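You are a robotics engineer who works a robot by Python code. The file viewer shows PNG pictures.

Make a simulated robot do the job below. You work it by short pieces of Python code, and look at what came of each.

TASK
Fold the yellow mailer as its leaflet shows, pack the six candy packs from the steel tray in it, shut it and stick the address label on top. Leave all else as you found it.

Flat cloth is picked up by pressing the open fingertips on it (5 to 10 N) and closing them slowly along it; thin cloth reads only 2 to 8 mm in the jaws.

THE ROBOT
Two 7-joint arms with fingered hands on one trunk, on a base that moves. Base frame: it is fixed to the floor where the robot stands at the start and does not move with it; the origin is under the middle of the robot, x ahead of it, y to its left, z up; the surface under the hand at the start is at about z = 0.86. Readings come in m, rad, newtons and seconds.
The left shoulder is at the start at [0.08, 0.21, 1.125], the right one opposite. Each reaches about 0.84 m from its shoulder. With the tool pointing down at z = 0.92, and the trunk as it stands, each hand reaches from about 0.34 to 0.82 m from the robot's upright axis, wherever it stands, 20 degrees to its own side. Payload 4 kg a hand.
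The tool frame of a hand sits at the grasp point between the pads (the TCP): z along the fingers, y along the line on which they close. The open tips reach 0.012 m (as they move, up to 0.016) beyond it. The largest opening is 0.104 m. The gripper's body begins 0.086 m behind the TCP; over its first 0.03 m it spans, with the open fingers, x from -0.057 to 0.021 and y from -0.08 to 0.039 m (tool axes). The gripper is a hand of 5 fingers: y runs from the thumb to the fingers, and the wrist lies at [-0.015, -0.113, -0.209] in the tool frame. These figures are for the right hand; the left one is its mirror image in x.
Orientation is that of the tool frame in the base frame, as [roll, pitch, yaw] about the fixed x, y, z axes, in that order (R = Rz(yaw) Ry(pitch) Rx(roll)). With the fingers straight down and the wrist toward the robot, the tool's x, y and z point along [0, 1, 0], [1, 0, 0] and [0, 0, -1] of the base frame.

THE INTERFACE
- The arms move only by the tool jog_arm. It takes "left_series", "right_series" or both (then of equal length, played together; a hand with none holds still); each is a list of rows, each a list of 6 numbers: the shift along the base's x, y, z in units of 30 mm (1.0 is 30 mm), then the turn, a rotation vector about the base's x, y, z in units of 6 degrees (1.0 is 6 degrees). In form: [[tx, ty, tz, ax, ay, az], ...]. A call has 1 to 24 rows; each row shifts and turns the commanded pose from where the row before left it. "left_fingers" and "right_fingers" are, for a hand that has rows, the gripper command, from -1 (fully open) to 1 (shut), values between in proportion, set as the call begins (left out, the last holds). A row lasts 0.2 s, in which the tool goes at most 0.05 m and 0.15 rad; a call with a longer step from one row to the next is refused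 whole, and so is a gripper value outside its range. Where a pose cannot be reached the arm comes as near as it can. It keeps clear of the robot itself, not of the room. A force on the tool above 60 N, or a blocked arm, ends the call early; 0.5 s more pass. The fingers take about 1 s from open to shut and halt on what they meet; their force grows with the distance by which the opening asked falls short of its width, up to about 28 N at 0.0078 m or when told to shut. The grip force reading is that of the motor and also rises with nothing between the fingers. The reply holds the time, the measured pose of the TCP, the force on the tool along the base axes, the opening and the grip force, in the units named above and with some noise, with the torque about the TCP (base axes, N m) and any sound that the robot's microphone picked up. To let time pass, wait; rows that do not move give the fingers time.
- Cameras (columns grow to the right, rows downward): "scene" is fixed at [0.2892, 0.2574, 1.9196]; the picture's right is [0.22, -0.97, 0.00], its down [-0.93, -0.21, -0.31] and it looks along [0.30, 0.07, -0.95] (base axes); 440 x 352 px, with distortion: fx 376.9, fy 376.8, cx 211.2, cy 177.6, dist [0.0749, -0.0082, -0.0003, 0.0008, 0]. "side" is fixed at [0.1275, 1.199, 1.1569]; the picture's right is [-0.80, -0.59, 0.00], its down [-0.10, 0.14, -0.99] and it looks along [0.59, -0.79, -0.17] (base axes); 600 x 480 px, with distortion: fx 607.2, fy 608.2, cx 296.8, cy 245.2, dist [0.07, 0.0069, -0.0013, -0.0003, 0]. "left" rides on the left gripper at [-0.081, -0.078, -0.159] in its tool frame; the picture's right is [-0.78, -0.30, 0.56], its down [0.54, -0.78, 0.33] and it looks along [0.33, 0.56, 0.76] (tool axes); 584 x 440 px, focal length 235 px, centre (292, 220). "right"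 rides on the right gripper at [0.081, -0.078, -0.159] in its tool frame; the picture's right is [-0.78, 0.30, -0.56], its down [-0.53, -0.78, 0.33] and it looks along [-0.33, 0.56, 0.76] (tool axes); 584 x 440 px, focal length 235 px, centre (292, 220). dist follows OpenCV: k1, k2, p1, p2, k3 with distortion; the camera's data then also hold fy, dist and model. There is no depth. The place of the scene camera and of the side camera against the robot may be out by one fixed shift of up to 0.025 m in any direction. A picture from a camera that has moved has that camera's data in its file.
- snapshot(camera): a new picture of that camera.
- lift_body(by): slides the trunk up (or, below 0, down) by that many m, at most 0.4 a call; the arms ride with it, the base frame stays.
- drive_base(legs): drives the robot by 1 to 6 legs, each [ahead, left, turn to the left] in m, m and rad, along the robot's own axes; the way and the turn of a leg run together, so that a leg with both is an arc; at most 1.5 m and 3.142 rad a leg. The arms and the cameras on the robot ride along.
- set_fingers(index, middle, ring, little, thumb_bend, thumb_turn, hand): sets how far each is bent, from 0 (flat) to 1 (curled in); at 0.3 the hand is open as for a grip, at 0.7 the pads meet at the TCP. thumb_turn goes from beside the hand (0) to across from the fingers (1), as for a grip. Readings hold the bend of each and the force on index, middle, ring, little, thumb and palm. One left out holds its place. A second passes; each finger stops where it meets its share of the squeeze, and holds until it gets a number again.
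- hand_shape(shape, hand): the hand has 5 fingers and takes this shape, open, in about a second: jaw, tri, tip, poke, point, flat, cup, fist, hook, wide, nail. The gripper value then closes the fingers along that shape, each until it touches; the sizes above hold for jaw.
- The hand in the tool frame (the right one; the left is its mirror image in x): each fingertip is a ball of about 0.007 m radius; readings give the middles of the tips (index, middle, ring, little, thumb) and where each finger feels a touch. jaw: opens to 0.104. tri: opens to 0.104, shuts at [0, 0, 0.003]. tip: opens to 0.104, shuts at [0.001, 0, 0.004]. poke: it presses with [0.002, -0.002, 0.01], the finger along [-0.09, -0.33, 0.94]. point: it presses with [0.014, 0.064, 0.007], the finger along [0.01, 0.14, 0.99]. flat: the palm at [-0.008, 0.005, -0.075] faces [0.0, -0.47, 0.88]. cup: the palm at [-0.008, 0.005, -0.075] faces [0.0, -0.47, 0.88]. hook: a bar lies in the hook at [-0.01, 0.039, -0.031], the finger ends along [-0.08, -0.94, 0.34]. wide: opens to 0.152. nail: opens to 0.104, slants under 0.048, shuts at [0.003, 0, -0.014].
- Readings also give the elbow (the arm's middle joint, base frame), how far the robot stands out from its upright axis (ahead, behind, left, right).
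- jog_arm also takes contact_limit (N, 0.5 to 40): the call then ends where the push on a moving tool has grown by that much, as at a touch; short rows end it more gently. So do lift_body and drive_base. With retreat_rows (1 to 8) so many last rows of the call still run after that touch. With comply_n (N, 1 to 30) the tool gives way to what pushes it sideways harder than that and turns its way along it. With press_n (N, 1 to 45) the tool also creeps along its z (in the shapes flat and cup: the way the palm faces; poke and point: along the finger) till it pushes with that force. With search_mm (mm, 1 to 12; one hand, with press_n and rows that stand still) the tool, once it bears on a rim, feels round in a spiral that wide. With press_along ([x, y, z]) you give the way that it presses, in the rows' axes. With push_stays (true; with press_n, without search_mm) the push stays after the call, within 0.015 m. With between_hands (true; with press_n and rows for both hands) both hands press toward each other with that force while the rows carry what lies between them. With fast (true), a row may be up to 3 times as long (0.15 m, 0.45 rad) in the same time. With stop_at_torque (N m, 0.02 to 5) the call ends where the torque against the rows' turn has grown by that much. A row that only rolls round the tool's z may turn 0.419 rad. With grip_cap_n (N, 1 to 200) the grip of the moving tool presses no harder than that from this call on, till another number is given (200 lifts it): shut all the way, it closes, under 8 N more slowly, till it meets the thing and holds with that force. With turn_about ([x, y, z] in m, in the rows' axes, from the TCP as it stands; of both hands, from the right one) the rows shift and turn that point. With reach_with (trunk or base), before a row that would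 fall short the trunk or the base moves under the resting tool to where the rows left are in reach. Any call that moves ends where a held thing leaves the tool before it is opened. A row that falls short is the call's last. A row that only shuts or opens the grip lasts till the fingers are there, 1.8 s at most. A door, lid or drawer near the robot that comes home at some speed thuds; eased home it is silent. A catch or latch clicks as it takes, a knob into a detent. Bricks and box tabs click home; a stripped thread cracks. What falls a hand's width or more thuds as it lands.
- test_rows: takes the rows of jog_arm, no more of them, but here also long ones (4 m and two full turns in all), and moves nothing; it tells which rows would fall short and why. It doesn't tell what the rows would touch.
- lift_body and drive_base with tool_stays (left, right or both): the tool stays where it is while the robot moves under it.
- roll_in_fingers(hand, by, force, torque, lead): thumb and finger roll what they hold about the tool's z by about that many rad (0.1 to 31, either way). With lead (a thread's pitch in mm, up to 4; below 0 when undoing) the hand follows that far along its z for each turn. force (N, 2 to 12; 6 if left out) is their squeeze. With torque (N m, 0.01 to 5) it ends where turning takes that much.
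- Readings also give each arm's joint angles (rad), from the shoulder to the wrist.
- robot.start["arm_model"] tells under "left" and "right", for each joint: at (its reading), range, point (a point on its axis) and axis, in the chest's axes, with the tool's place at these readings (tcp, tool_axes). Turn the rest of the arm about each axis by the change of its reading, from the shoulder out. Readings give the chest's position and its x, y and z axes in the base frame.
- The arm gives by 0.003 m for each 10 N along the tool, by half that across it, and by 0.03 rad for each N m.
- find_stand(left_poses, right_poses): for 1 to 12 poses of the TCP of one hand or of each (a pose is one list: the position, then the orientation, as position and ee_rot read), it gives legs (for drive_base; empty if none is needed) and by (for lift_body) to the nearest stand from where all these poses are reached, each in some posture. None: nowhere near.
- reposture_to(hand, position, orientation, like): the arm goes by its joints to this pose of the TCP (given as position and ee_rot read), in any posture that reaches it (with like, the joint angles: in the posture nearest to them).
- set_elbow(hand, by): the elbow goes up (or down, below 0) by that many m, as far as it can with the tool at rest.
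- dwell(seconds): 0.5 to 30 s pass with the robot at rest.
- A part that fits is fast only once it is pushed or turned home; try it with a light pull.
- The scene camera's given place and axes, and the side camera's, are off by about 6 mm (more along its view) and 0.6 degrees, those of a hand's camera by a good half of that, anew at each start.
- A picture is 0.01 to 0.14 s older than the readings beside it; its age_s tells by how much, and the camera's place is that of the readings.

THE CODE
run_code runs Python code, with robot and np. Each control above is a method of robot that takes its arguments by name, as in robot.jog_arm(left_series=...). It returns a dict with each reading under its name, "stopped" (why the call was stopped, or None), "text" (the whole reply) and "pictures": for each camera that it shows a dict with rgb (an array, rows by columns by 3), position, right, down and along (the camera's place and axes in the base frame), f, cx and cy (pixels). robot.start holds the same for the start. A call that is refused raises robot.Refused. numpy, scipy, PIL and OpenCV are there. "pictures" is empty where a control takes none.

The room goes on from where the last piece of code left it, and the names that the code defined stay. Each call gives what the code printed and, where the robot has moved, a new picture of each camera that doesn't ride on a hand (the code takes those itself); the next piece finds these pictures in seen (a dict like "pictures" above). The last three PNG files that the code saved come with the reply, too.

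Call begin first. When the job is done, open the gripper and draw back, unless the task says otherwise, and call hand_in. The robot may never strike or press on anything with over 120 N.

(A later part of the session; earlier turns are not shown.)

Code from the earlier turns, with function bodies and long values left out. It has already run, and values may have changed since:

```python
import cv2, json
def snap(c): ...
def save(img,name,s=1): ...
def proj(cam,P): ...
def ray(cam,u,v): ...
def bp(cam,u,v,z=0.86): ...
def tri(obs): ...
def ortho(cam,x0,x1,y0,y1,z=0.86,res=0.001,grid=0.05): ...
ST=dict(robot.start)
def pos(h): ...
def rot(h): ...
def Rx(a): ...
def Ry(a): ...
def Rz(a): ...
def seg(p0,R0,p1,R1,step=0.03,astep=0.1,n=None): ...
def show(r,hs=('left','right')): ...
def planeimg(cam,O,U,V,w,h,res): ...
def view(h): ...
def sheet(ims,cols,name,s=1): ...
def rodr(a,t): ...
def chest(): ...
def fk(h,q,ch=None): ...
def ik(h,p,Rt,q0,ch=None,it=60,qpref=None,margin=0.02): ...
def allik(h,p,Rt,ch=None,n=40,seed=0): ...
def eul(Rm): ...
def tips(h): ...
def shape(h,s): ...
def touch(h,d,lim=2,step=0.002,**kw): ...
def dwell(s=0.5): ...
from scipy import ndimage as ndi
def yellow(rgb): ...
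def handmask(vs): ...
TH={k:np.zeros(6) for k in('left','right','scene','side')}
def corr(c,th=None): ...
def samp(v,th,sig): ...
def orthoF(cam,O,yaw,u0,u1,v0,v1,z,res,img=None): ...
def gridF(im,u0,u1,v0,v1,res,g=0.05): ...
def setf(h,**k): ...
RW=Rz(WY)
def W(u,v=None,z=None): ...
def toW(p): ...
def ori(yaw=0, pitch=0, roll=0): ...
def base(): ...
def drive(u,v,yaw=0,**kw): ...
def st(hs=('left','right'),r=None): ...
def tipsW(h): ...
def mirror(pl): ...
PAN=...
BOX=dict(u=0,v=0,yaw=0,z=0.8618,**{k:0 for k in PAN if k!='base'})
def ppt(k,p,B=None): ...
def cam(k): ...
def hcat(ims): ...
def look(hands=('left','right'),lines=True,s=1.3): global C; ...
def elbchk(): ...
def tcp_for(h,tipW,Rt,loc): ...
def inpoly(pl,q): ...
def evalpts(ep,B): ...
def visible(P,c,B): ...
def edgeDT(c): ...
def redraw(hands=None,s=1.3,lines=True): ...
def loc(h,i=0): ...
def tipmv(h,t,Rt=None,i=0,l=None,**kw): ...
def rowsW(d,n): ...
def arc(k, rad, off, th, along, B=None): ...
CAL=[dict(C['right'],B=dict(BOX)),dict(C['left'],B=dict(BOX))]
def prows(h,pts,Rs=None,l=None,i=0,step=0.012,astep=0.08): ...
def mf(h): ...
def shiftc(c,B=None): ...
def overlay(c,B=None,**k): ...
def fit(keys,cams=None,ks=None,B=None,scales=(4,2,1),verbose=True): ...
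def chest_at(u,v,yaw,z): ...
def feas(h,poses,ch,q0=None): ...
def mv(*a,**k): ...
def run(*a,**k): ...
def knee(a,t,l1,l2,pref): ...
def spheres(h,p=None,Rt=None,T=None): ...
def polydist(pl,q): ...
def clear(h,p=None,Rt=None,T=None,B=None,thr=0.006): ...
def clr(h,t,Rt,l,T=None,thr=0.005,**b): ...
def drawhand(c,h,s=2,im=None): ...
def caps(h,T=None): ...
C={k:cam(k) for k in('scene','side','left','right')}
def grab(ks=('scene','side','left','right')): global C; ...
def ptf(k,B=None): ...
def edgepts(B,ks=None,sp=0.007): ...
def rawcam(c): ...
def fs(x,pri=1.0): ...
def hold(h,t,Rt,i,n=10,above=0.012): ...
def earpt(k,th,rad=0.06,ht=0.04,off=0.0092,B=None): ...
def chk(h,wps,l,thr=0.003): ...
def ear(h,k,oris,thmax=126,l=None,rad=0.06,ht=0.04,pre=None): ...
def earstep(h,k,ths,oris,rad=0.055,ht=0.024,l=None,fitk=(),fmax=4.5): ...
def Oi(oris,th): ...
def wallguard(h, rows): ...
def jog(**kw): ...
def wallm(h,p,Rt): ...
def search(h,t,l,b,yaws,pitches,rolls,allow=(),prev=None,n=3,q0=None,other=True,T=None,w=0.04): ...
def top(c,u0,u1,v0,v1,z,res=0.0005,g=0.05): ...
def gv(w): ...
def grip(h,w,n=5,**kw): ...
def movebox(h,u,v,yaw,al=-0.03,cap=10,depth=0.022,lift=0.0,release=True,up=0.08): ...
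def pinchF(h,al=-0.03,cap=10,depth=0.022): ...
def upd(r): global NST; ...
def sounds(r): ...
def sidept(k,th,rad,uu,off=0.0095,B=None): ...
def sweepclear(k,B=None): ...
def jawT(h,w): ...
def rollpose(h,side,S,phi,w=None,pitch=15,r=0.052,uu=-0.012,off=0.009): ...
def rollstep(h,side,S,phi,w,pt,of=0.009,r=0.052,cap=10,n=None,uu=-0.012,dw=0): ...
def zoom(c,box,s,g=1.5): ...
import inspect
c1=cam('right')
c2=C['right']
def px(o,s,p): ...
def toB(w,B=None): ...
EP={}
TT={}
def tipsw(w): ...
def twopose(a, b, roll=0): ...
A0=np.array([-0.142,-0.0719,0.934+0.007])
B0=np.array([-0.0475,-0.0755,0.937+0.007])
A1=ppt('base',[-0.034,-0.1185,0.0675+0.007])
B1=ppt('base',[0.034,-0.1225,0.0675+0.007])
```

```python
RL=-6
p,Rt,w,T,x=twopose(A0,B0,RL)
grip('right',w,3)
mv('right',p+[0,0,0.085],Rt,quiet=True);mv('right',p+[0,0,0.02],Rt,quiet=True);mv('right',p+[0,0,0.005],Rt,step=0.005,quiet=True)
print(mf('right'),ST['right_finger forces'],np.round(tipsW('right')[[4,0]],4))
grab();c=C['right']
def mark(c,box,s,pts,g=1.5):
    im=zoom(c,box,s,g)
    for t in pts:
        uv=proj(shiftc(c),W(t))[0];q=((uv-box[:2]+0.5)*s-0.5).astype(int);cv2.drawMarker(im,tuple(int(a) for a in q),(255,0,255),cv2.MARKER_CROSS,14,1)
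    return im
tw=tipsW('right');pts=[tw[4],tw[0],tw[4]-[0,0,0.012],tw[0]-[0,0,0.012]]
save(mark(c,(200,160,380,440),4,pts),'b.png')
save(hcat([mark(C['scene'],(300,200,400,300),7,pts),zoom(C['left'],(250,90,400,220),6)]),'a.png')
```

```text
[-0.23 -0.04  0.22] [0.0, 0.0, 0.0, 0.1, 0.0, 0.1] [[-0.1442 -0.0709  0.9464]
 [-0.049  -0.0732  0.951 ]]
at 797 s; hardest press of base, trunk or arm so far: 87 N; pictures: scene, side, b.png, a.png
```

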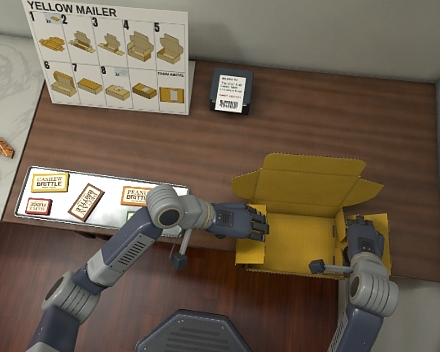

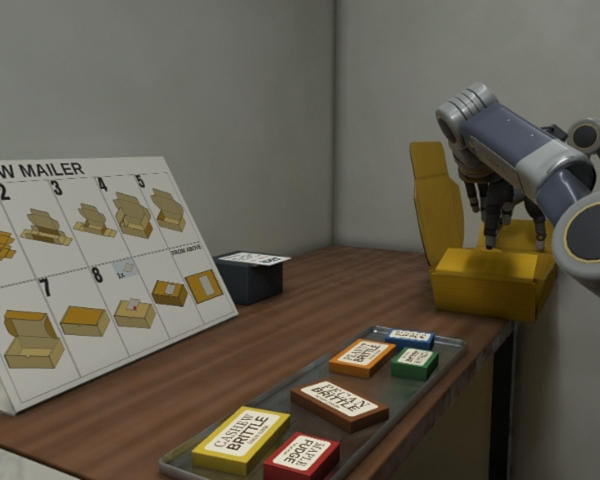

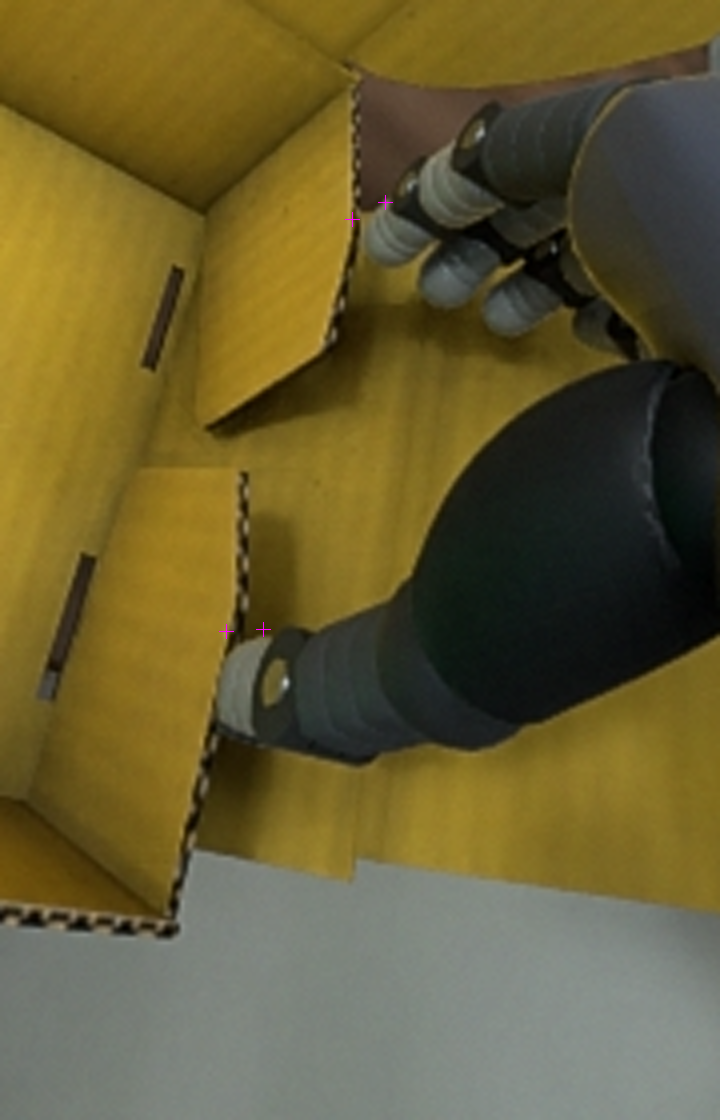

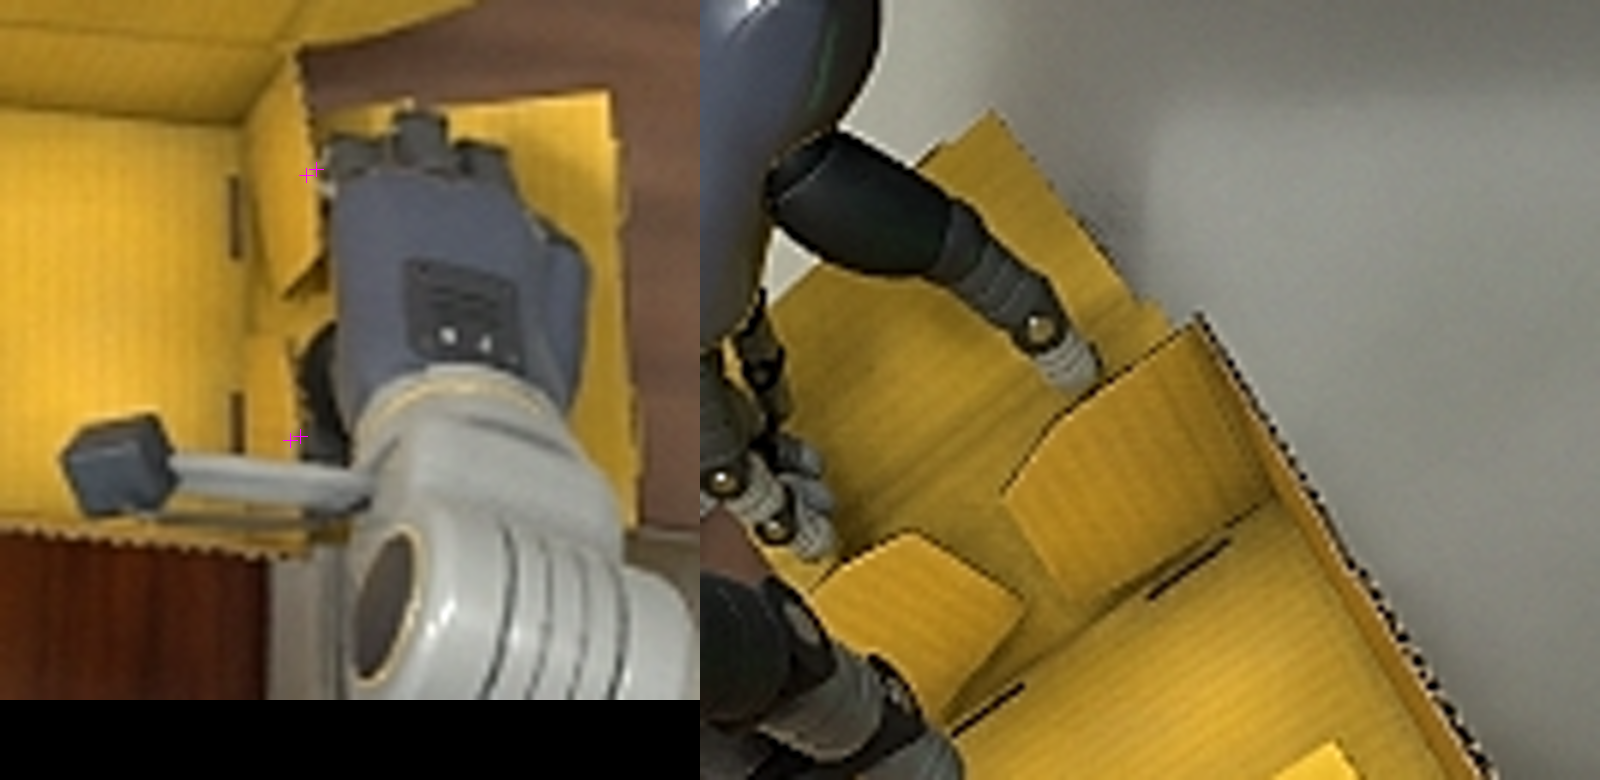

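```python
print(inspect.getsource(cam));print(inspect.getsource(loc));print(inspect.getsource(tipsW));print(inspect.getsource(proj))
for k in ('CAL','COR','CORR','CC'):
    if k in globals(): print(k,globals()[k])
raw=robot.snapshot(camera='right')['pictures']['right']
print({k:v for k,v in raw.items() if k!='rgb'});print({k:v for k,v in c.items() if k!='rgb'})
for i in range(5): print(i,proj(raw,W(tw[i]))[0],proj(c,W(tw[i]))[0])
print([k for k in ST if k.startswith('right')])
```

```text
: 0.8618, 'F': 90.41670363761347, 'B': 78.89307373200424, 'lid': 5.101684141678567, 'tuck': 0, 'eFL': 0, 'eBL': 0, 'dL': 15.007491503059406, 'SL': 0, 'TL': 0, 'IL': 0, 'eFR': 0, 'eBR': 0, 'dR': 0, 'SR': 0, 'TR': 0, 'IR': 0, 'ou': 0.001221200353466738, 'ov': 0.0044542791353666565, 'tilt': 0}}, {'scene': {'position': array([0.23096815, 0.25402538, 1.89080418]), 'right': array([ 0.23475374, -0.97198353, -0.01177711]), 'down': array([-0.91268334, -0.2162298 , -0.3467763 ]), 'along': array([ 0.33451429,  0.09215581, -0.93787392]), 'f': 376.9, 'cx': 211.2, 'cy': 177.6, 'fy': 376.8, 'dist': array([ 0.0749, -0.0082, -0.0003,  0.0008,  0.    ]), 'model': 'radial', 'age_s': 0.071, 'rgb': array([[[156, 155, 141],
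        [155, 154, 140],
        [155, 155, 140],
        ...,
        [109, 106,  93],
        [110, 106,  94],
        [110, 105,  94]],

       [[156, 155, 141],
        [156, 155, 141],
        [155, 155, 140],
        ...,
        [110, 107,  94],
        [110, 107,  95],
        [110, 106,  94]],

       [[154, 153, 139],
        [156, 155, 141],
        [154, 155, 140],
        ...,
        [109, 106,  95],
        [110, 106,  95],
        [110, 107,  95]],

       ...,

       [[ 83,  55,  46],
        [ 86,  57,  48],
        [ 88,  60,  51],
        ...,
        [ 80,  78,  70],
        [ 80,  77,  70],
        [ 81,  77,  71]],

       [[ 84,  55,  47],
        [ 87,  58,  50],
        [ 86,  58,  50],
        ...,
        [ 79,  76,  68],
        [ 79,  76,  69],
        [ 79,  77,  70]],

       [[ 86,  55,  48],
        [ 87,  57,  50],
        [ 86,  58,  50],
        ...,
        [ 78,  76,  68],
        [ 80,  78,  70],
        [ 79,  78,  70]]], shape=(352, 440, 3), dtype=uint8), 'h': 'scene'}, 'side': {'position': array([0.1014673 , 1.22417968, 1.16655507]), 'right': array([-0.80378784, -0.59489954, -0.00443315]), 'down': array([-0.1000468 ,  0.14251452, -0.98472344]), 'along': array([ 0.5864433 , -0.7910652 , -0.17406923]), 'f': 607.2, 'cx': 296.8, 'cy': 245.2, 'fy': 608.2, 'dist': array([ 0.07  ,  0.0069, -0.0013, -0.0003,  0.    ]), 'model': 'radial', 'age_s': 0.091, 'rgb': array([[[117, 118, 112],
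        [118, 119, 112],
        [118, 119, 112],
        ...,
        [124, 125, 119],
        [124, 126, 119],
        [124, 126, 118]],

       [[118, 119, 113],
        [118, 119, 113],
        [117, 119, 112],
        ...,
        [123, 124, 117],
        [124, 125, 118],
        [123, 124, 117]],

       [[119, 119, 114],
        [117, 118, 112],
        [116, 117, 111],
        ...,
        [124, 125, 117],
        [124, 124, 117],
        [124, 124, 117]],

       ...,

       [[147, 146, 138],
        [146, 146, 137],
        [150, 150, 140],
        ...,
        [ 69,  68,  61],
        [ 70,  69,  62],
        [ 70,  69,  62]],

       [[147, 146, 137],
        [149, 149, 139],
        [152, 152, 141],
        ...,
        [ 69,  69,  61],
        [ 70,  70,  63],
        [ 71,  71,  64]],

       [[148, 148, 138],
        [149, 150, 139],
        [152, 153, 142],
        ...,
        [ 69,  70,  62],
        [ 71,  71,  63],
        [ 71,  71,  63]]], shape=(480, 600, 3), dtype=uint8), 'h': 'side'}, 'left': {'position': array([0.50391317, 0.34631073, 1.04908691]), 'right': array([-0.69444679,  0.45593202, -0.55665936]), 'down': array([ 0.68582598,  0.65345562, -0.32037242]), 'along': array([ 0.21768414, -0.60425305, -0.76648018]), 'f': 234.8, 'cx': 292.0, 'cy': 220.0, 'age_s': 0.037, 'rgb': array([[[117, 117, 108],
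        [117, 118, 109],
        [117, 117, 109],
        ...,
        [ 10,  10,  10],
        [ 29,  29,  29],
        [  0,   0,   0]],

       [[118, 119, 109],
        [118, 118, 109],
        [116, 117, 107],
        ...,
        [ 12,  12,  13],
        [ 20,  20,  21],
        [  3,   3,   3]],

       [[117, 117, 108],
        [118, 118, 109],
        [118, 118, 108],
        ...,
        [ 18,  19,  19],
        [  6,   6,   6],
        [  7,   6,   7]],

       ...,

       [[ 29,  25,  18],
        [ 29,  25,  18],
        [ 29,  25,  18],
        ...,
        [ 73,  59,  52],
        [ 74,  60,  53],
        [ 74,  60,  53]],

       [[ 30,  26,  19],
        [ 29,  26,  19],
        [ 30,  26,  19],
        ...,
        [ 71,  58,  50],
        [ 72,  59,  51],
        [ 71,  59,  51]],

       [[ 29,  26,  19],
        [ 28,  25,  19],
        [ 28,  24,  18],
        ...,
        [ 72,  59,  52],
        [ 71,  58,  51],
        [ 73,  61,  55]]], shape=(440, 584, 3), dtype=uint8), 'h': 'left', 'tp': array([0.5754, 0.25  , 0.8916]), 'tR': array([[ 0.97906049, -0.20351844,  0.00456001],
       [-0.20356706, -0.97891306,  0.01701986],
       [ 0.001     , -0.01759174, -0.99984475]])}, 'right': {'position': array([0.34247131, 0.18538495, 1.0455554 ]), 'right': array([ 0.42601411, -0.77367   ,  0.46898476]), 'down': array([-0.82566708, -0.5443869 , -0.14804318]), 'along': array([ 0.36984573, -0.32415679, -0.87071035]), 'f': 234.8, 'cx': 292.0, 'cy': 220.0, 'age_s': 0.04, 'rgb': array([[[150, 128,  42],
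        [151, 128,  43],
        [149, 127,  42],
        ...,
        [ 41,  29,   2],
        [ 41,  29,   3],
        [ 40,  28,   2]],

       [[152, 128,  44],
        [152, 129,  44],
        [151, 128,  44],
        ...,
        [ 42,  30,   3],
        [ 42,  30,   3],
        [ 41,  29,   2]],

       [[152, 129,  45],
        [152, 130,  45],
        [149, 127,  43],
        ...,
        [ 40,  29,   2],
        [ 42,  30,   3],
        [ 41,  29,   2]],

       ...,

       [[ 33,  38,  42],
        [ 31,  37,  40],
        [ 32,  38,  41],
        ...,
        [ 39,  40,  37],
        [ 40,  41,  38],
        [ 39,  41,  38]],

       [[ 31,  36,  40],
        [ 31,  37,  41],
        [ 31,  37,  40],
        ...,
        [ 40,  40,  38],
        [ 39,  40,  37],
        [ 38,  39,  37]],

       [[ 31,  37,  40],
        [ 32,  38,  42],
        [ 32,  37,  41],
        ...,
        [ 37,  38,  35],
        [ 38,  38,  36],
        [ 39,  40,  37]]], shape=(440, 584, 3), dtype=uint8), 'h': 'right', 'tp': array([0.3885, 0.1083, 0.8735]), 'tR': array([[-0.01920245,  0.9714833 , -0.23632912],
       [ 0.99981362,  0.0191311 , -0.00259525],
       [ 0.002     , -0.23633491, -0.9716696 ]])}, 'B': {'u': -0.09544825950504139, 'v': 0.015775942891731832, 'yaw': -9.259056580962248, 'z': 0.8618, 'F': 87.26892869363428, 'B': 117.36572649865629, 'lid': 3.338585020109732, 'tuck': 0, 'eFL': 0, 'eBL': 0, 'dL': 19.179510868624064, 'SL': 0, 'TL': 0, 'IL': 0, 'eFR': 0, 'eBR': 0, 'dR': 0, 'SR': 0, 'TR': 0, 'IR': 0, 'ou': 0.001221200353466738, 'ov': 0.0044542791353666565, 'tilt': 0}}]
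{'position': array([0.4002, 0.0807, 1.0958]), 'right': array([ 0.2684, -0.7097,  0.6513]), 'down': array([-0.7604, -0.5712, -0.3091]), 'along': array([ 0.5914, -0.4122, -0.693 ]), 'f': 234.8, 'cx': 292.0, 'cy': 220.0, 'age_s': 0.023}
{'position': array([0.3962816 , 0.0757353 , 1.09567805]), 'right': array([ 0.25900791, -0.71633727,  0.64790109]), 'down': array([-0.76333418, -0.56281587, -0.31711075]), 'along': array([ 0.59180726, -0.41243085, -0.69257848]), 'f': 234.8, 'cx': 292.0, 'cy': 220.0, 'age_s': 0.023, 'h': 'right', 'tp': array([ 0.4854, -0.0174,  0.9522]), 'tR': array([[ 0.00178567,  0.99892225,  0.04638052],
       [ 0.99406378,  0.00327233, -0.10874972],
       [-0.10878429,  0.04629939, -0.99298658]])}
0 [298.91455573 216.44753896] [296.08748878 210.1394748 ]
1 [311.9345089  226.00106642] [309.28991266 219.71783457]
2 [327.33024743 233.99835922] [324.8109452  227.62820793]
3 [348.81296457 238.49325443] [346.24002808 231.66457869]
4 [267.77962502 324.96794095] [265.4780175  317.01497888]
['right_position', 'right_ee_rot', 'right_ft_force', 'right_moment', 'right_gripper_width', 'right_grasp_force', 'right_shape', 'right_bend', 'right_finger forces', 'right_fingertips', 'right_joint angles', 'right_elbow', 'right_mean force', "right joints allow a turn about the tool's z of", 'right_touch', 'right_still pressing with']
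at 797 s; hardest press of base, trunk or arm so far: 87 N; pictures: none, as the robot has not moved
```

```python
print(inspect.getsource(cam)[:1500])
def marks(c,box,s,g=1.5,r=True):
    im=zoom(c,box,s,g);cs=shiftc(c)
    for h in('left','right'):
        for t in tipsW(h):
            P=W(t);d=(P-cs['position'])@cs['along']
            if d<0.02: continue
            uv=proj(cs,P)[0];q=((uv-box[:2]+0.5)*s-0.5)
            if abs(q).max()<5000: cv2.circle(im,tuple(int(a) for a in q),int(0.007*c['f']/d*s),(255,0,255),1,cv2.LINE_AA)
    return im
grab()
save(hcat([marks(C['side'],(465,190,565,270),8,2.5),marks(C['scene'],(225,195,285,255),10)]),'a.png')
save(marks(C['left'],(220,100,400,360),4,2),'b.png')
save(hcat([marks(C['right'],(230,170,380,360),5,2),marks(C['right'],(0,0,200,190),5,2)]),'c.png')
```

```text
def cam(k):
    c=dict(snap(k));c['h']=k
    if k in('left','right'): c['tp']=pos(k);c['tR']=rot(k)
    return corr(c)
at 797 s; hardest press of base, trunk or arm so far: 87 N; pictures: a.png, b.png, c.png
```

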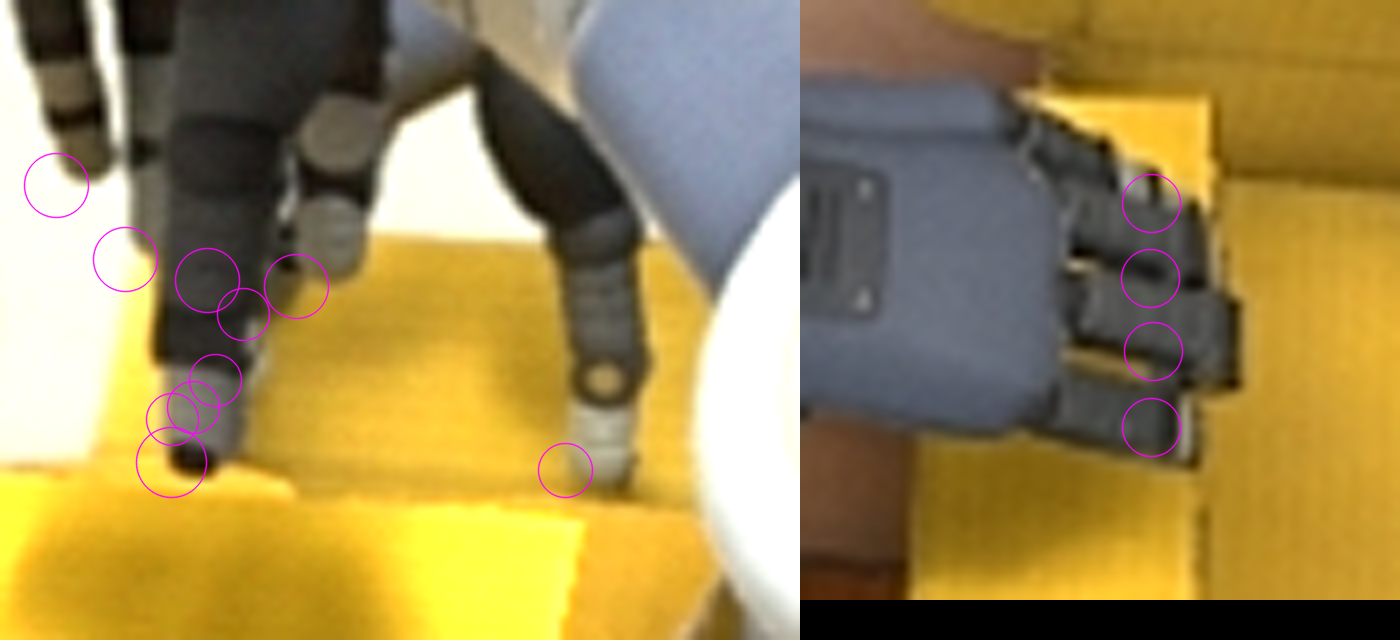

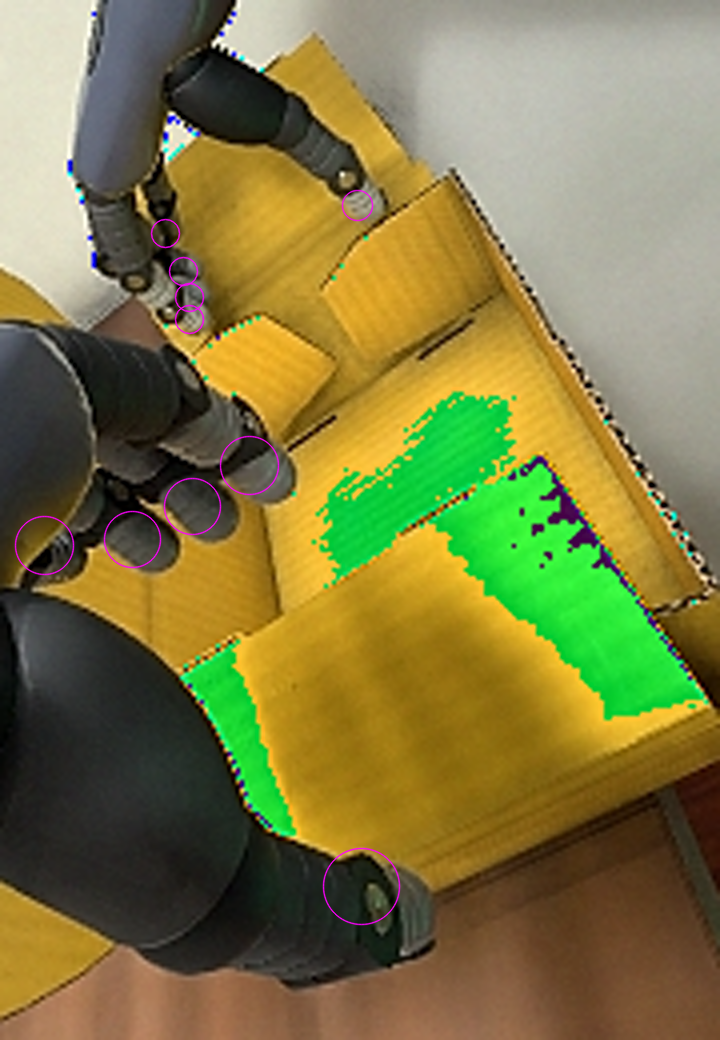

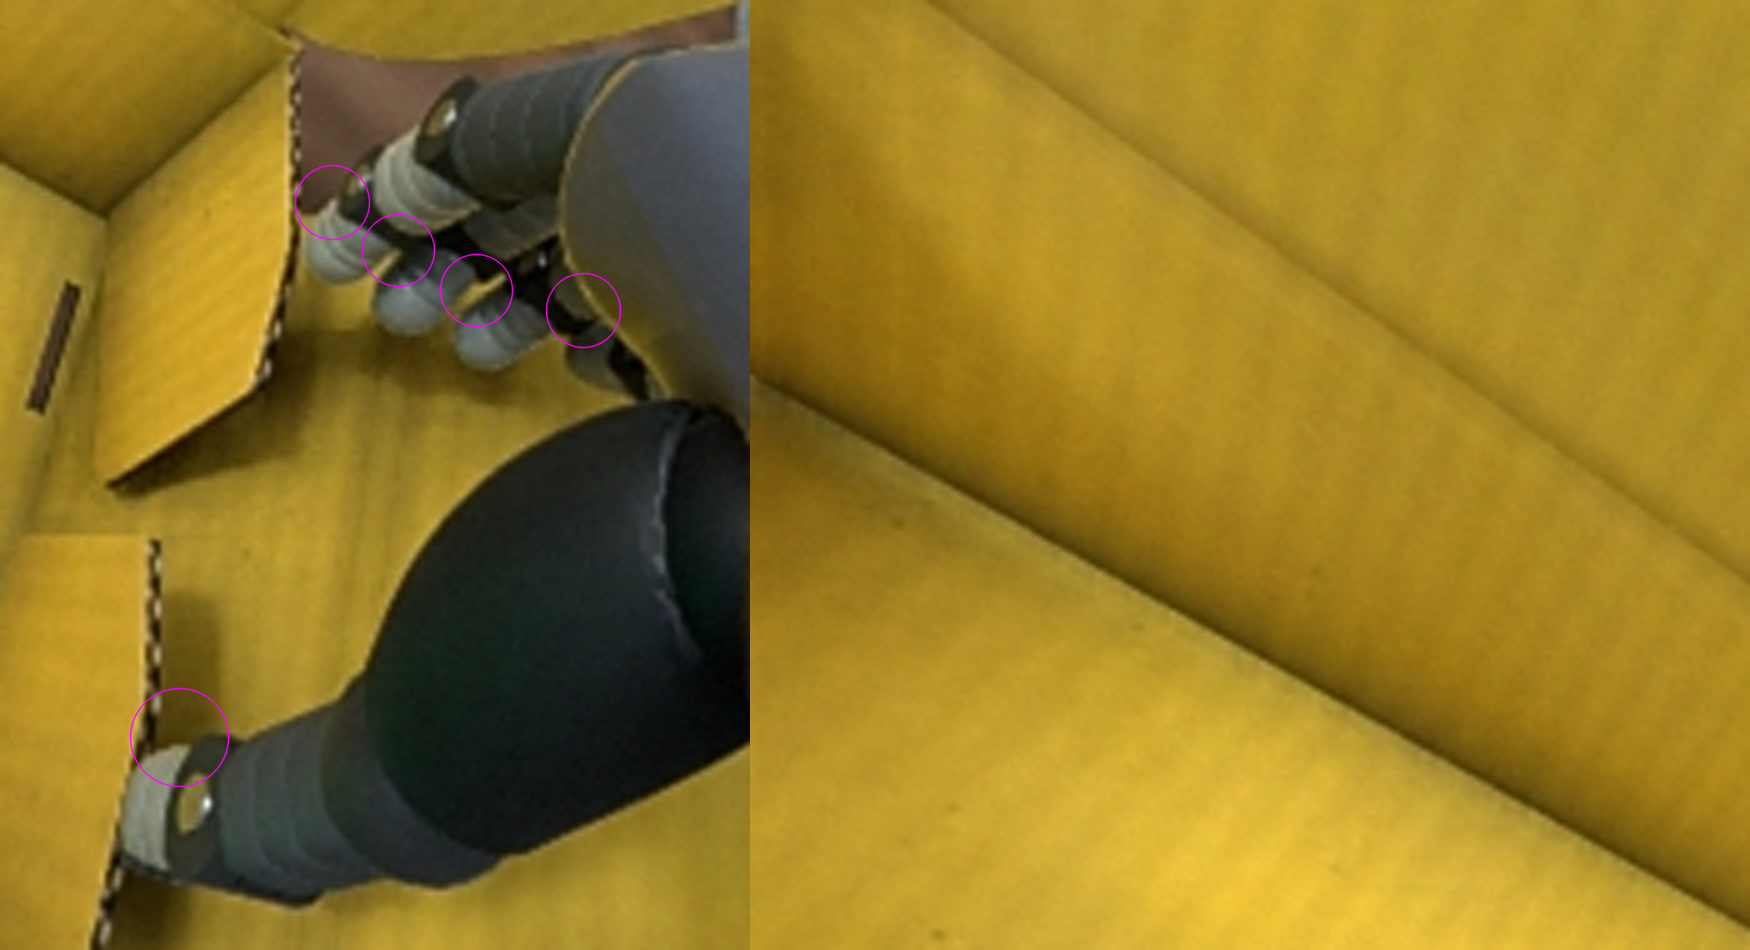

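```python
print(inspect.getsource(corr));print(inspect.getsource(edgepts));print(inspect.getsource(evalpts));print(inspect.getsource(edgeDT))
print(type(CAL),len(CAL),[list(x.keys()) for x in CAL][:3])
import re
names=re.findall(r'[A-Za-z_]+',inspect.getsource(corr))
for n in set(names):
    if n in globals() and isinstance(globals()[n],dict) and n not in('c','C'): print(n,str(globals()[n])[:900])
```

```text
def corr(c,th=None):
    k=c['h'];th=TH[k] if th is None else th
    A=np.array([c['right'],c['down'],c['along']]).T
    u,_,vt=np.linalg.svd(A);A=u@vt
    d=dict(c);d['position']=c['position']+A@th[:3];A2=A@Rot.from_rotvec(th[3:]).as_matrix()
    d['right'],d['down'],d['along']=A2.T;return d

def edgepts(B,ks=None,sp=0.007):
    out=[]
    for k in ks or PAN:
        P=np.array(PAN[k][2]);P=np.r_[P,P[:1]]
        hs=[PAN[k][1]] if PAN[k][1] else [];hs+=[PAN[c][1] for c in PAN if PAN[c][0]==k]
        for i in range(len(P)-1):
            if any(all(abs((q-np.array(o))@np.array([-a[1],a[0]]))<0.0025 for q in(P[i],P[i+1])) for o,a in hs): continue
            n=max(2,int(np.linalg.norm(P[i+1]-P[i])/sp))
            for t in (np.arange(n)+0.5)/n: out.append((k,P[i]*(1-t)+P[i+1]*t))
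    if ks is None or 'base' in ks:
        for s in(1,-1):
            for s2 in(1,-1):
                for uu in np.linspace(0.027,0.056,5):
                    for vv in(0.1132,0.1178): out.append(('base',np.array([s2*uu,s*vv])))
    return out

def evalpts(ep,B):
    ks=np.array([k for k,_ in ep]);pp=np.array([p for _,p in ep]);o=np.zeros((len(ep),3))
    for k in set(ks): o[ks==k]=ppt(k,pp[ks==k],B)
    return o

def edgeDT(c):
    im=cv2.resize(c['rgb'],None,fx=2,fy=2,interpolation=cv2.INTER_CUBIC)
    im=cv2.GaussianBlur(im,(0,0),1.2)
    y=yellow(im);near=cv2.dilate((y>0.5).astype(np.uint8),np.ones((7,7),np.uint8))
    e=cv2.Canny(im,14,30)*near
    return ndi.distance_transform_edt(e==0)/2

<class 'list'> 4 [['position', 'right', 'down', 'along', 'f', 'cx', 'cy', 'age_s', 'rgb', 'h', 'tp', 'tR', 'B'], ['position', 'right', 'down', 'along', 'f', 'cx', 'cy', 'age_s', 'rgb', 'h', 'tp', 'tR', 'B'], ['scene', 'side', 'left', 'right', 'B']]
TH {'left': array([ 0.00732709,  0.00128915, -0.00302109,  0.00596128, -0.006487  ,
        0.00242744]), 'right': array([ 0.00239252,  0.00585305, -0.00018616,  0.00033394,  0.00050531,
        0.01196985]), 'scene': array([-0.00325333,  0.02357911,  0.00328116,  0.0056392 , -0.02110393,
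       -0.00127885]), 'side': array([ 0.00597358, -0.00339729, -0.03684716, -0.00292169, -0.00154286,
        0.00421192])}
at 797 s; hardest press of base, trunk or arm so far: 87 N; pictures: none, as the robot has not moved
```

```python
from scipy.optimize import least_squares
TL_=tipsW('left');TR_=tipsW('right')
FT=[('right',TR_[0],px((230,170),5,(338,247)),1),('right',TR_[1],px((230,170),5,(410,300)),1),('right',TR_[2],px((230,170),5,(490,333)),1),('right',TR_[3],px((230,170),5,(600,352)),.5),('right',TR_[4],px((230,170),5,(170,800)),.4),
('left',TL_[0],px((220,100),4,(268,475)),1),('left',TL_[1],px((220,100),4,(208,513)),1),('left',TL_[2],px((220,100),4,(148,543)),1),('left',TL_[3],px((220,100),4,(55,555)),.5),('left',TL_[4],px((220,100),4,(399,905)),.4),
('left',TR_[4],px((220,100),4,(368,207)),.7),('left',TR_[0],px((220,100),4,(197,325)),.7),
('side',TL_[3],px((465,190),8,(80,153)),1),('side',TL_[0],px((465,190),8,(330,250)),1),('side',TL_[4],px((465,190),8,(200,437)),.7),('side',TR_[4],px((465,190),8,(602,465)),.7)]
for k,t,uv,w_ in FT: print(k,np.round(proj(shiftc(C[k]),W(t))[0]-uv,1))
views=[(C[k],0) for k in C]+[(c1,0),(c2,0)];BS=[dict(BOX)]
for e in CAL:
    BS.append(dict(e['B']))
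    if 'rgb' in e: views.append((e,len(BS)-1))
    else: views+=[(e[k],len(BS)-1) for k in('scene','side','left','right') if k in e]
print([(c['h'],i) for c,i in views]);print([{k:round(b[k],3) for k in('u','v','yaw','F','B','ou','ov')} for b in BS])
# do stored views hold the present TH?
for c,i in views:
    if 'tp' in c: print(c['h'],i,np.round(c['tR'].T@(c['position']-c['tp']),4))
```

```text
right [-1.1 -8.9]
right [-2.3 -9.9]
right [-2.8 -8.6]
right [-3.4 -8.3]
right [  1.9 -12.6]
left [-4.7 -2.3]
left [-3.8 -1.7]
left [-3.8 -0.9]
left [-2.7 -2.5]
left [-9.4 -4.6]
left [-2.7 -0.5]
left [-1.9 -1.4]
side [-2.9  4.1]
side [-4.2  4.6]
side [-3.5  3.2]
side [-4.6  0.7]
[('scene', 0), ('side', 0), ('left', 0), ('right', 0), ('right', 0), ('right', 0), ('right', 1), ('left', 2), ('scene', 3), ('side', 3), ('left', 3), ('right', 3), ('scene', 4), ('side', 4), ('left', 4), ('right', 4)]
Traceback (most recent call last):
  File "code90", line 13, in <module>
    print([(c['h'],i) for c,i in views]);print([{k:round(b[k],3) for k in('u','v','yaw','F','B','ou','ov')} for b in BS])
                                                         ~^^^
KeyError: 'ou'
at 797 s; hardest press of base, trunk or arm so far: 87 N; pictures: none, as the robot has not moved
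```

```python
for b in BS:
    for k in BOX: b.setdefault(k,0)
print([{k:round(b[k],3) for k in('u','v','yaw','F','B','ou','ov')} for b in BS])
for c,i in views:
    if 'tp' in c: print(c['h'],i,np.round(c['tR'].T@(c['position']-c['tp']),4),np.round(c['tR'].T@c['along'],4))
    else: print(c['h'],i,np.round(c['position'],4))
```

```text
[{'u': -0.102, 'v': 0.048, 'yaw': 2.284, 'F': 81.5, 'B': 79, 'ou': 0.003, 'ov': -0.001}, {'u': -0.107, 'v': 0.025, 'yaw': 0.534, 'F': 0, 'B': 0, 'ou': 0, 'ov': 0}, {'u': -0.107, 'v': 0.025, 'yaw': 0.534, 'F': 0, 'B': 0, 'ou': 0, 'ov': 0}, {'u': -0.096, 'v': 0.017, 'yaw': -9.489, 'F': 90.417, 'B': 78.893, 'ou': 0.001, 'ov': 0.004}, {'u': -0.095, 'v': 0.016, 'yaw': -9.259, 'F': 87.269, 'B': 117.366, 'ou': 0.001, 'ov': 0.004}]
scene 0 [0.2676 0.2558 1.9092]
side 0 [0.1015 1.2242 1.1666]
left 0 [-0.0867 -0.0838 -0.1573] [0.3349 0.5634 0.7553]
right 0 [ 0.0768 -0.0821 -0.1567] [-0.3336  0.5578  0.76  ]
right 0 [ 0.0783 -0.0828 -0.1578] [-0.3339  0.5552  0.7617]
right 0 [ 0.0781 -0.0818 -0.1586] [-0.3338  0.5557  0.7614]
right 1 [ 0.0774 -0.0821 -0.1588] [-0.3325  0.5563  0.7616]
left 2 [-0.089  -0.0832 -0.1573] [0.335  0.5632 0.7553]
scene 3 [0.231  0.254  1.8908]
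side 3 [0.1015 1.2242 1.1666]
left 3 [-0.0881 -0.0831 -0.1572] [0.3355 0.5641 0.7544]
right 3 [ 0.0779 -0.0836 -0.1569] [-0.3348  0.5573  0.7598]
scene 4 [0.231  0.254  1.8908]
side 4 [0.1015 1.2242 1.1666]
left 4 [-0.0894 -0.0825 -0.1561] [0.3354 0.5607 0.7571]
right 4 [ 0.0783 -0.0839 -0.1565] [-0.3329  0.5589  0.7595]
at 797 s; hardest press of base, trunk or arm so far: 87 N; pictures: none, as the robot has not moved
```

```python
V2=[(c,(1 if i==2 else i)) for c,i in views if not(i>0 and c['h'] in('scene','side'))]
V2=[(shiftc(c) if i==0 else c,i) for c,i in V2]
DTs=[edgeDT(c) for c,i in V2]
YY=[(yellow(c['rgb'])>0.5).astype(np.uint8) for c,i in V2]
ck=['left','right','scene','side'];keys0=['u','v','yaw','F','B','lid','SL','TL','SR','eFR','eBR','dL'];keys1=['u','v','yaw']
def unpack(x):
    th={k:x[6*i:6*i+6]*np.array([.003]*3+[.005]*3) for i,k in enumerate(ck)};j=24;Bs={}
    for i in (0,1,3,4):
        b=dict(BS[i]);b['ou']=b['ov']=0
        for k in (keys0 if i==0 else keys1 if i==1 else keys1+['F','B','lid']):
            b[k]+=x[j]*(0.003 if k in'uv' else 0.5 if k=='yaw' else 2);j+=1
        if i==0: b['IL']=BS[0]['IL']+b['TL']-BS[0]['TL']
        Bs[i]=b
    return th,Bs
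NX=24+12+3+12
ep=edgepts(BOX);Cs={k:shiftc(C[k]) for k in C}
sig={'left':(.0035,.006),'right':(.0035,.006),'scene':(.02,.012),'side':(.025,.012)}
def prior(th): return np.concatenate([np.r_[(TH[k][:3]+th[k][:3])/sig[k][0],(TH[k][3:]+th[k][3:])/sig[k][1]] for k in ck])
def ftres(th): return np.concatenate([(proj(corr(Cs[k],th[k]),W(t))[0]-uv)*w_ for k,t,uv,w_ in FT])
# start: one common shift
def thd(d):
    o={}
    for k in ck:
        c=Cs[k];A=np.array([c['right'],c['down'],c['along']]).T
        dd=RW@d if k in('scene','side') else c['tR']@ori(0,0).T@RW@d
        o[k]=np.r_[A.T@dd,0,0,0]
    return o
o=least_squares(lambda d:ftres(thd(d*0.001)),[0,0,0]);d=o.x*0.001;print('common shift',d,'rms',np.sqrt(np.mean(o.fun**2)))
x=np.zeros(NX);t_=thd(d)
for i,k in enumerate(ck): x[6*i:6*i+3]=t_[k][:3]/.003
for j in (24,36,39,45): x[j:j+2]=d[:2]/.003
for s in (6,3,1.5,1):
    th,Bs=unpack(x);sel=[]
    for (c,i),yy in zip(V2,YY):
        c_=corr(c,th[c['h']]);P=evalpts(ep,Bs[i]);uv=proj(c_,W(P));H,Wd=yy.shape
        ok=visible(P,c_,Bs[i])&(uv[:,0]>3)&(uv[:,0]<Wd-4)&(uv[:,1]>3)&(uv[:,1]<H-4)&((W(P)-c_['position'])@c_['along']>0.03)
        y2=cv2.dilate(yy,np.ones((int(4*s+3),)*2,np.uint8));ok[ok]&=y2[uv[ok,1].astype(int),uv[ok,0].astype(int)]>0;sel.append(ok)
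    def f(x,parts=False):
        th,Bs=unpack(x);Ps={i:W(evalpts(ep,b)) for i,b in Bs.items()};o=[]
        for (c,i),dt,ok in zip(V2,DTs,sel):
            uv=(proj(corr(c,th[c['h']]),Ps[i][ok])+0.5)*2-0.5
            r=ndi.map_coordinates(dt,[uv[:,1],uv[:,0]],order=1,mode='nearest');o.append(r if parts else 0.4*s*np.sqrt(np.log1p((r/s)**2)))
        if parts: return o
        return np.concatenate(o+[ftres(th),prior(th),x[24:]*0.1])
    jac=lambda x:np.array([(f(x+e*0.15)-f(x-e*0.15))/0.3 for e in np.eye(NX)]).T
    o=least_squares(f,x,jac=jac,max_nfev=15);x=o.x
    print(s,round(o.cost,1),[round(float(np.median(r)),2) for r in f(x,True)])
th,Bs=unpack(x)
print(np.round(ftres(th).reshape(-1,2),1).tolist())
for k in ck: print(k,np.round(TH[k]+th[k],4))
print({k:round(Bs[0][k],4) for k in keys0})
```

```text
common shift [ 0.00691987  0.00468652 -0.00195733] rms 1.2651988409261052
6 1226.7 [0.64, 1.09, 0.76, 0.87, 0.55, 0.68, 0.63, 0.68, 0.73, 0.77, 0.58, 1.05]
3 476.2 [0.53, 0.77, 0.55, 0.67, 0.58, 0.65, 0.6, 0.66, 0.52, 0.64, 0.44, 0.64]
1.5 188.0 [0.41, 0.55, 0.36, 0.58, 0.52, 0.61, 0.56, 0.48, 0.54, 0.59, 0.45, 0.56]
1 114.1 [0.41, 0.43, 0.37, 0.52, 0.5, 0.6, 0.61, 0.46, 0.54, 0.6, 0.45, 0.56]
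[[0.9, -0.1], [-0.2, -1.0], [-0.4, 0.5], [-0.3, 0.7], [0.7, 0.7], [-0.5, -0.8], [0.1, -0.3], [-0.0, 0.5], [0.5, -0.5], [-1.4, -0.5], [-0.5, -0.8], [-0.4, -1.5], [0.3, 0.4], [-0.5, 1.0], [0.2, -0.6], [-0.7, -0.7]]
left [ 0.002  -0.0024 -0.0014 -0.0042 -0.0006  0.0001]
right [ 0.0017 -0.0027  0.0046 -0.0021 -0.0041 -0.0008]
scene [-0.0175  0.0071  0.0011 -0.0084 -0.0165 -0.0041]
side [ 0.0048  0.0124 -0.0211  0.0065 -0.0013  0.0023]
{'u': np.float64(-0.0971), 'v': np.float64(0.0531), 'yaw': np.float64(2.9412), 'F': np.float64(84.2401), 'B': np.float64(80.4211), 'lid': np.float64(-2.6872), 'SL': np.float64(69.9839), 'TL': np.float64(52.8082), 'SR': np.float64(55.6986), 'eFR': np.float64(91.9507), 'eBR': np.float64(83.7052), 'dL': np.float64(12.3977)}
at 797 s; hardest press of base, trunk or arm so far: 87 N; pictures: none, as the robot has not moved
```

```python
TH_old={k:TH[k].copy() for k in TH}
c1=corr(c1,th['right']);c2=corr(c2,th['right'])
for k in ck: TH[k]=TH[k]+th[k]
for k in keys0+['IL']: BOX[k]=float(Bs[0][k])
grab();c3=C['right']
for n,a,b,c_ in [('Bh',(457,85),(525,88),(357,80)),('Bt',(388,338),(408,343),(333,345)),('Bb',(283,403),(325,432),(209,430)),('Fh',(153,838),(28,872),(175,930)),('Ft',(284,452),(265,458),(244,474)),('slotB',(287,238),(366,266),(178,267)),('slotB2',(241,338),(301,368),(148,368))]:
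    p,e=tri([(c1,*px((200,210),5,a)),(c2,*px((130,180),5,b)),(c3,*px((200,160),4,c_))]);EP[n]=toW(p);print(n,np.round(EP[n],4),np.round(toB(EP[n]),4),np.abs(e).max())
redraw()
```

```text
Bh [ 0.0035 -0.064   0.9315] [ 0.0945 -0.1221  0.0697] 0.7
Bt [-0.0702 -0.0757  0.933 ] [ 0.0203 -0.1301  0.0712] 0.6
Bb [-0.0823 -0.0763  0.8853] [ 0.0081 -0.13    0.0235] 0.5
Fh [-0.1799 -0.0725  0.935 ] [-0.0891 -0.1212  0.0732] 1.1
Ft [-0.1047 -0.0655  0.9281] [-0.0137 -0.1181  0.0663] 0.5
slotB [-0.032  -0.062   0.8625] [ 0.0591 -0.1183  0.0007] 0.6
slotB2 [-0.0656 -0.0638  0.8633] [ 0.0255 -0.1184  0.0015] 0.4
at 797 s; hardest press of base, trunk or arm so far: 87 N; pictures: a.png, b.png
```

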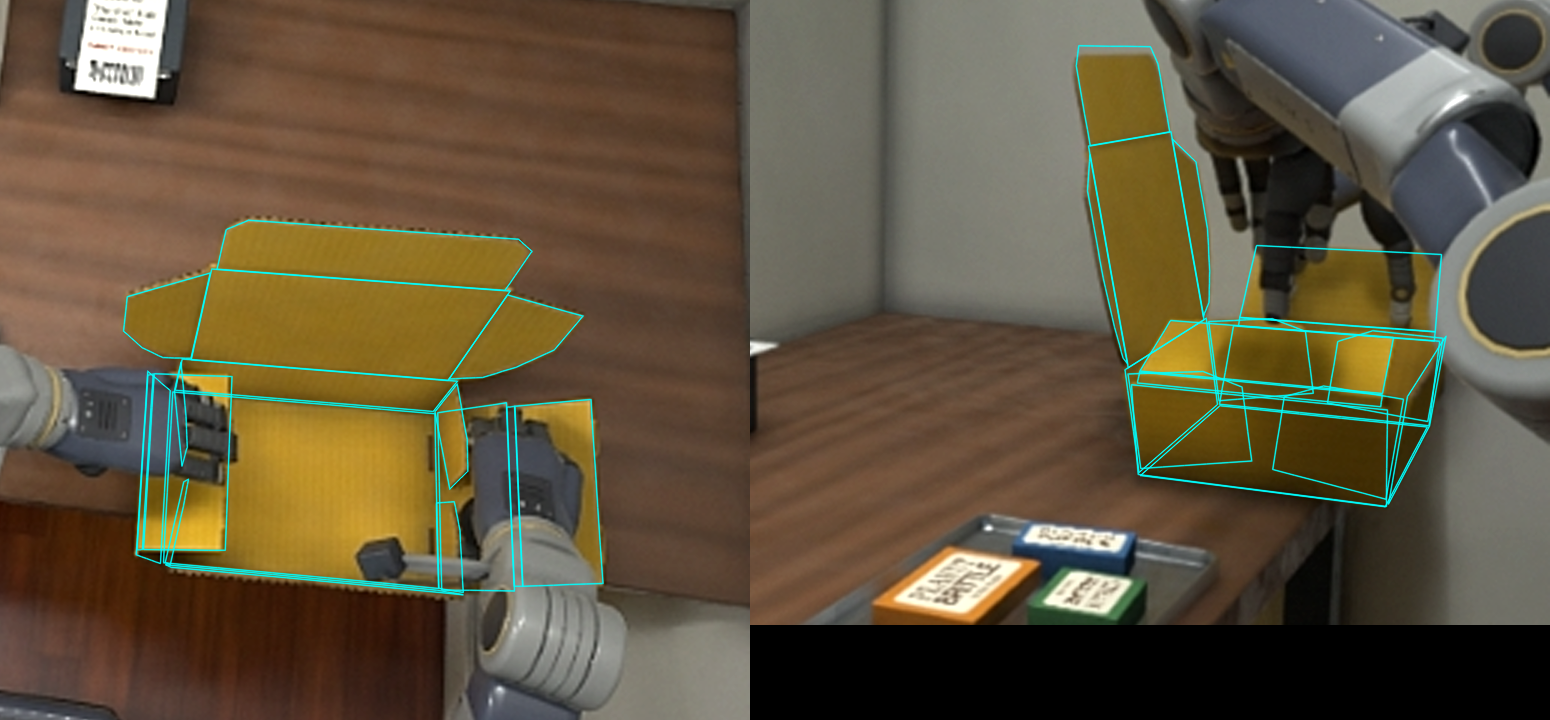

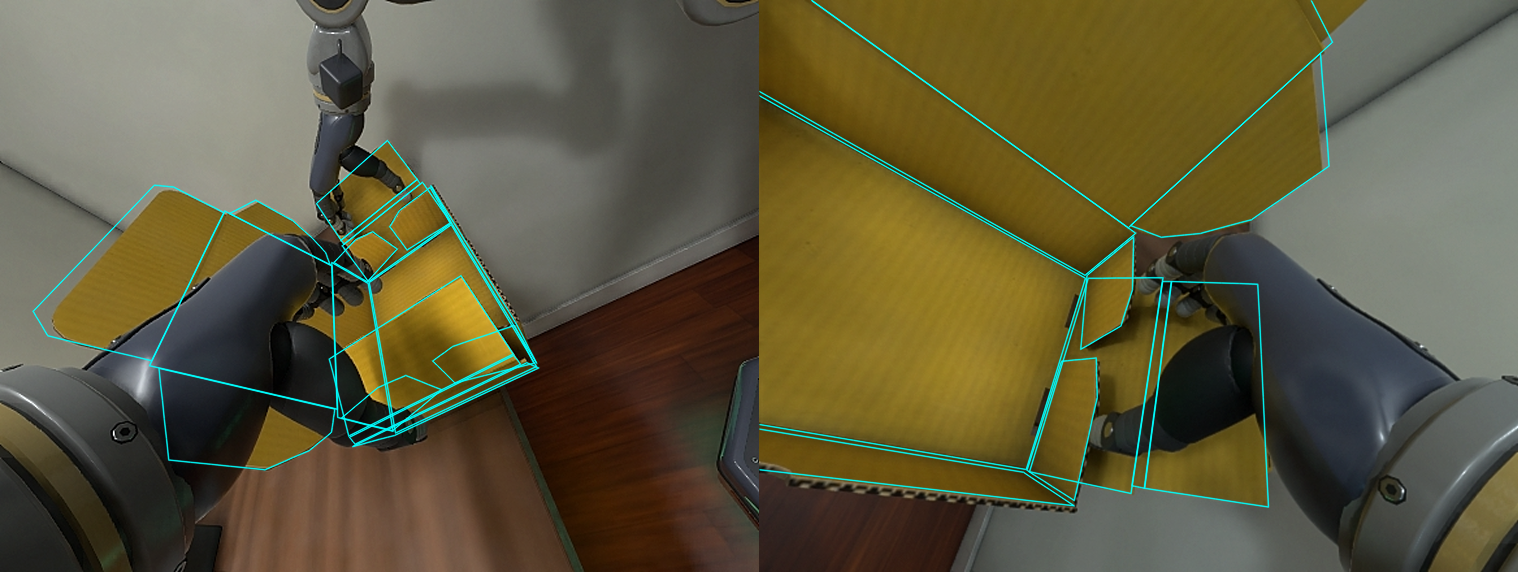

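```python
A0=np.r_[(EP['Fh']*0.4+EP['Ft']*0.6)[:2],0.935+0.007];B0=np.r_[(EP['Bh']*0.4+EP['Bt']*0.6)[:2],0.937+0.007]
A1=ppt('base',[-0.034,-0.1197,0.0675+0.007]);B1=ppt('base',[0.034,-0.1235,0.0675+0.007]);print(A0,B0,A1,B1)
p,Rt,w,T,x=twopose(A0,B0,RL)
mv('right',p+[0,0,0.005],Rt,step=0.004,quiet=True);dwell(0.5)
def avgtips(h,n=4):
    o=[]
    for i in range(n): dwell(0.5);o.append(tipsW(h))
    return np.mean(o,0)
tw=avgtips('right');print(np.round(tw[[4,0]],4))
e=((A0-tw[4])+(B0-tw[0]))/2;e[2]=0;print(e)
run('right',rowsW(e,1)+[[0]*6])
r=touch('right',[0,0,-0.010],lim=1.5,step=0.001)
print(r['stopped'],mf('right'),ST['right_finger forces'],np.round(tipsW('right')[[4,0]],4),ST['right_touch'])
grab();save(hcat([zoom(C['right'],(200,160,380,440),3),zoom(C['left'],(250,90,400,220),6)]),'a.png')
```

```text
[-0.13475998 -0.06832201  0.942     ] [-0.04069622 -0.07103716  0.944     ] [-0.12492144 -0.06816481  0.9363    ] [-0.05681604 -0.06847066  0.9363    ]
[[-0.1343 -0.0681  0.9455]
 [-0.0391 -0.0705  0.9493]]
[-0.00102481 -0.0003714   0.        ]
stopped in row 7 (right hand): the force on the tool changed by as much as was asked; the commanded pose now lies on the row's line, as far along as the tool got [-0.13  0.12  0.43] [0.1, 0.0, 0.0, 0.0, 0.2, 0.0] [[-0.1354 -0.0678  0.9431]
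 [-0.0405 -0.0703  0.9461]] [[0.0057, -0.0001, 0.0096], None, None, None, None]
at 804 s; hardest press of base, trunk or arm so far: 87 N; pictures: scene, side, a.png
```

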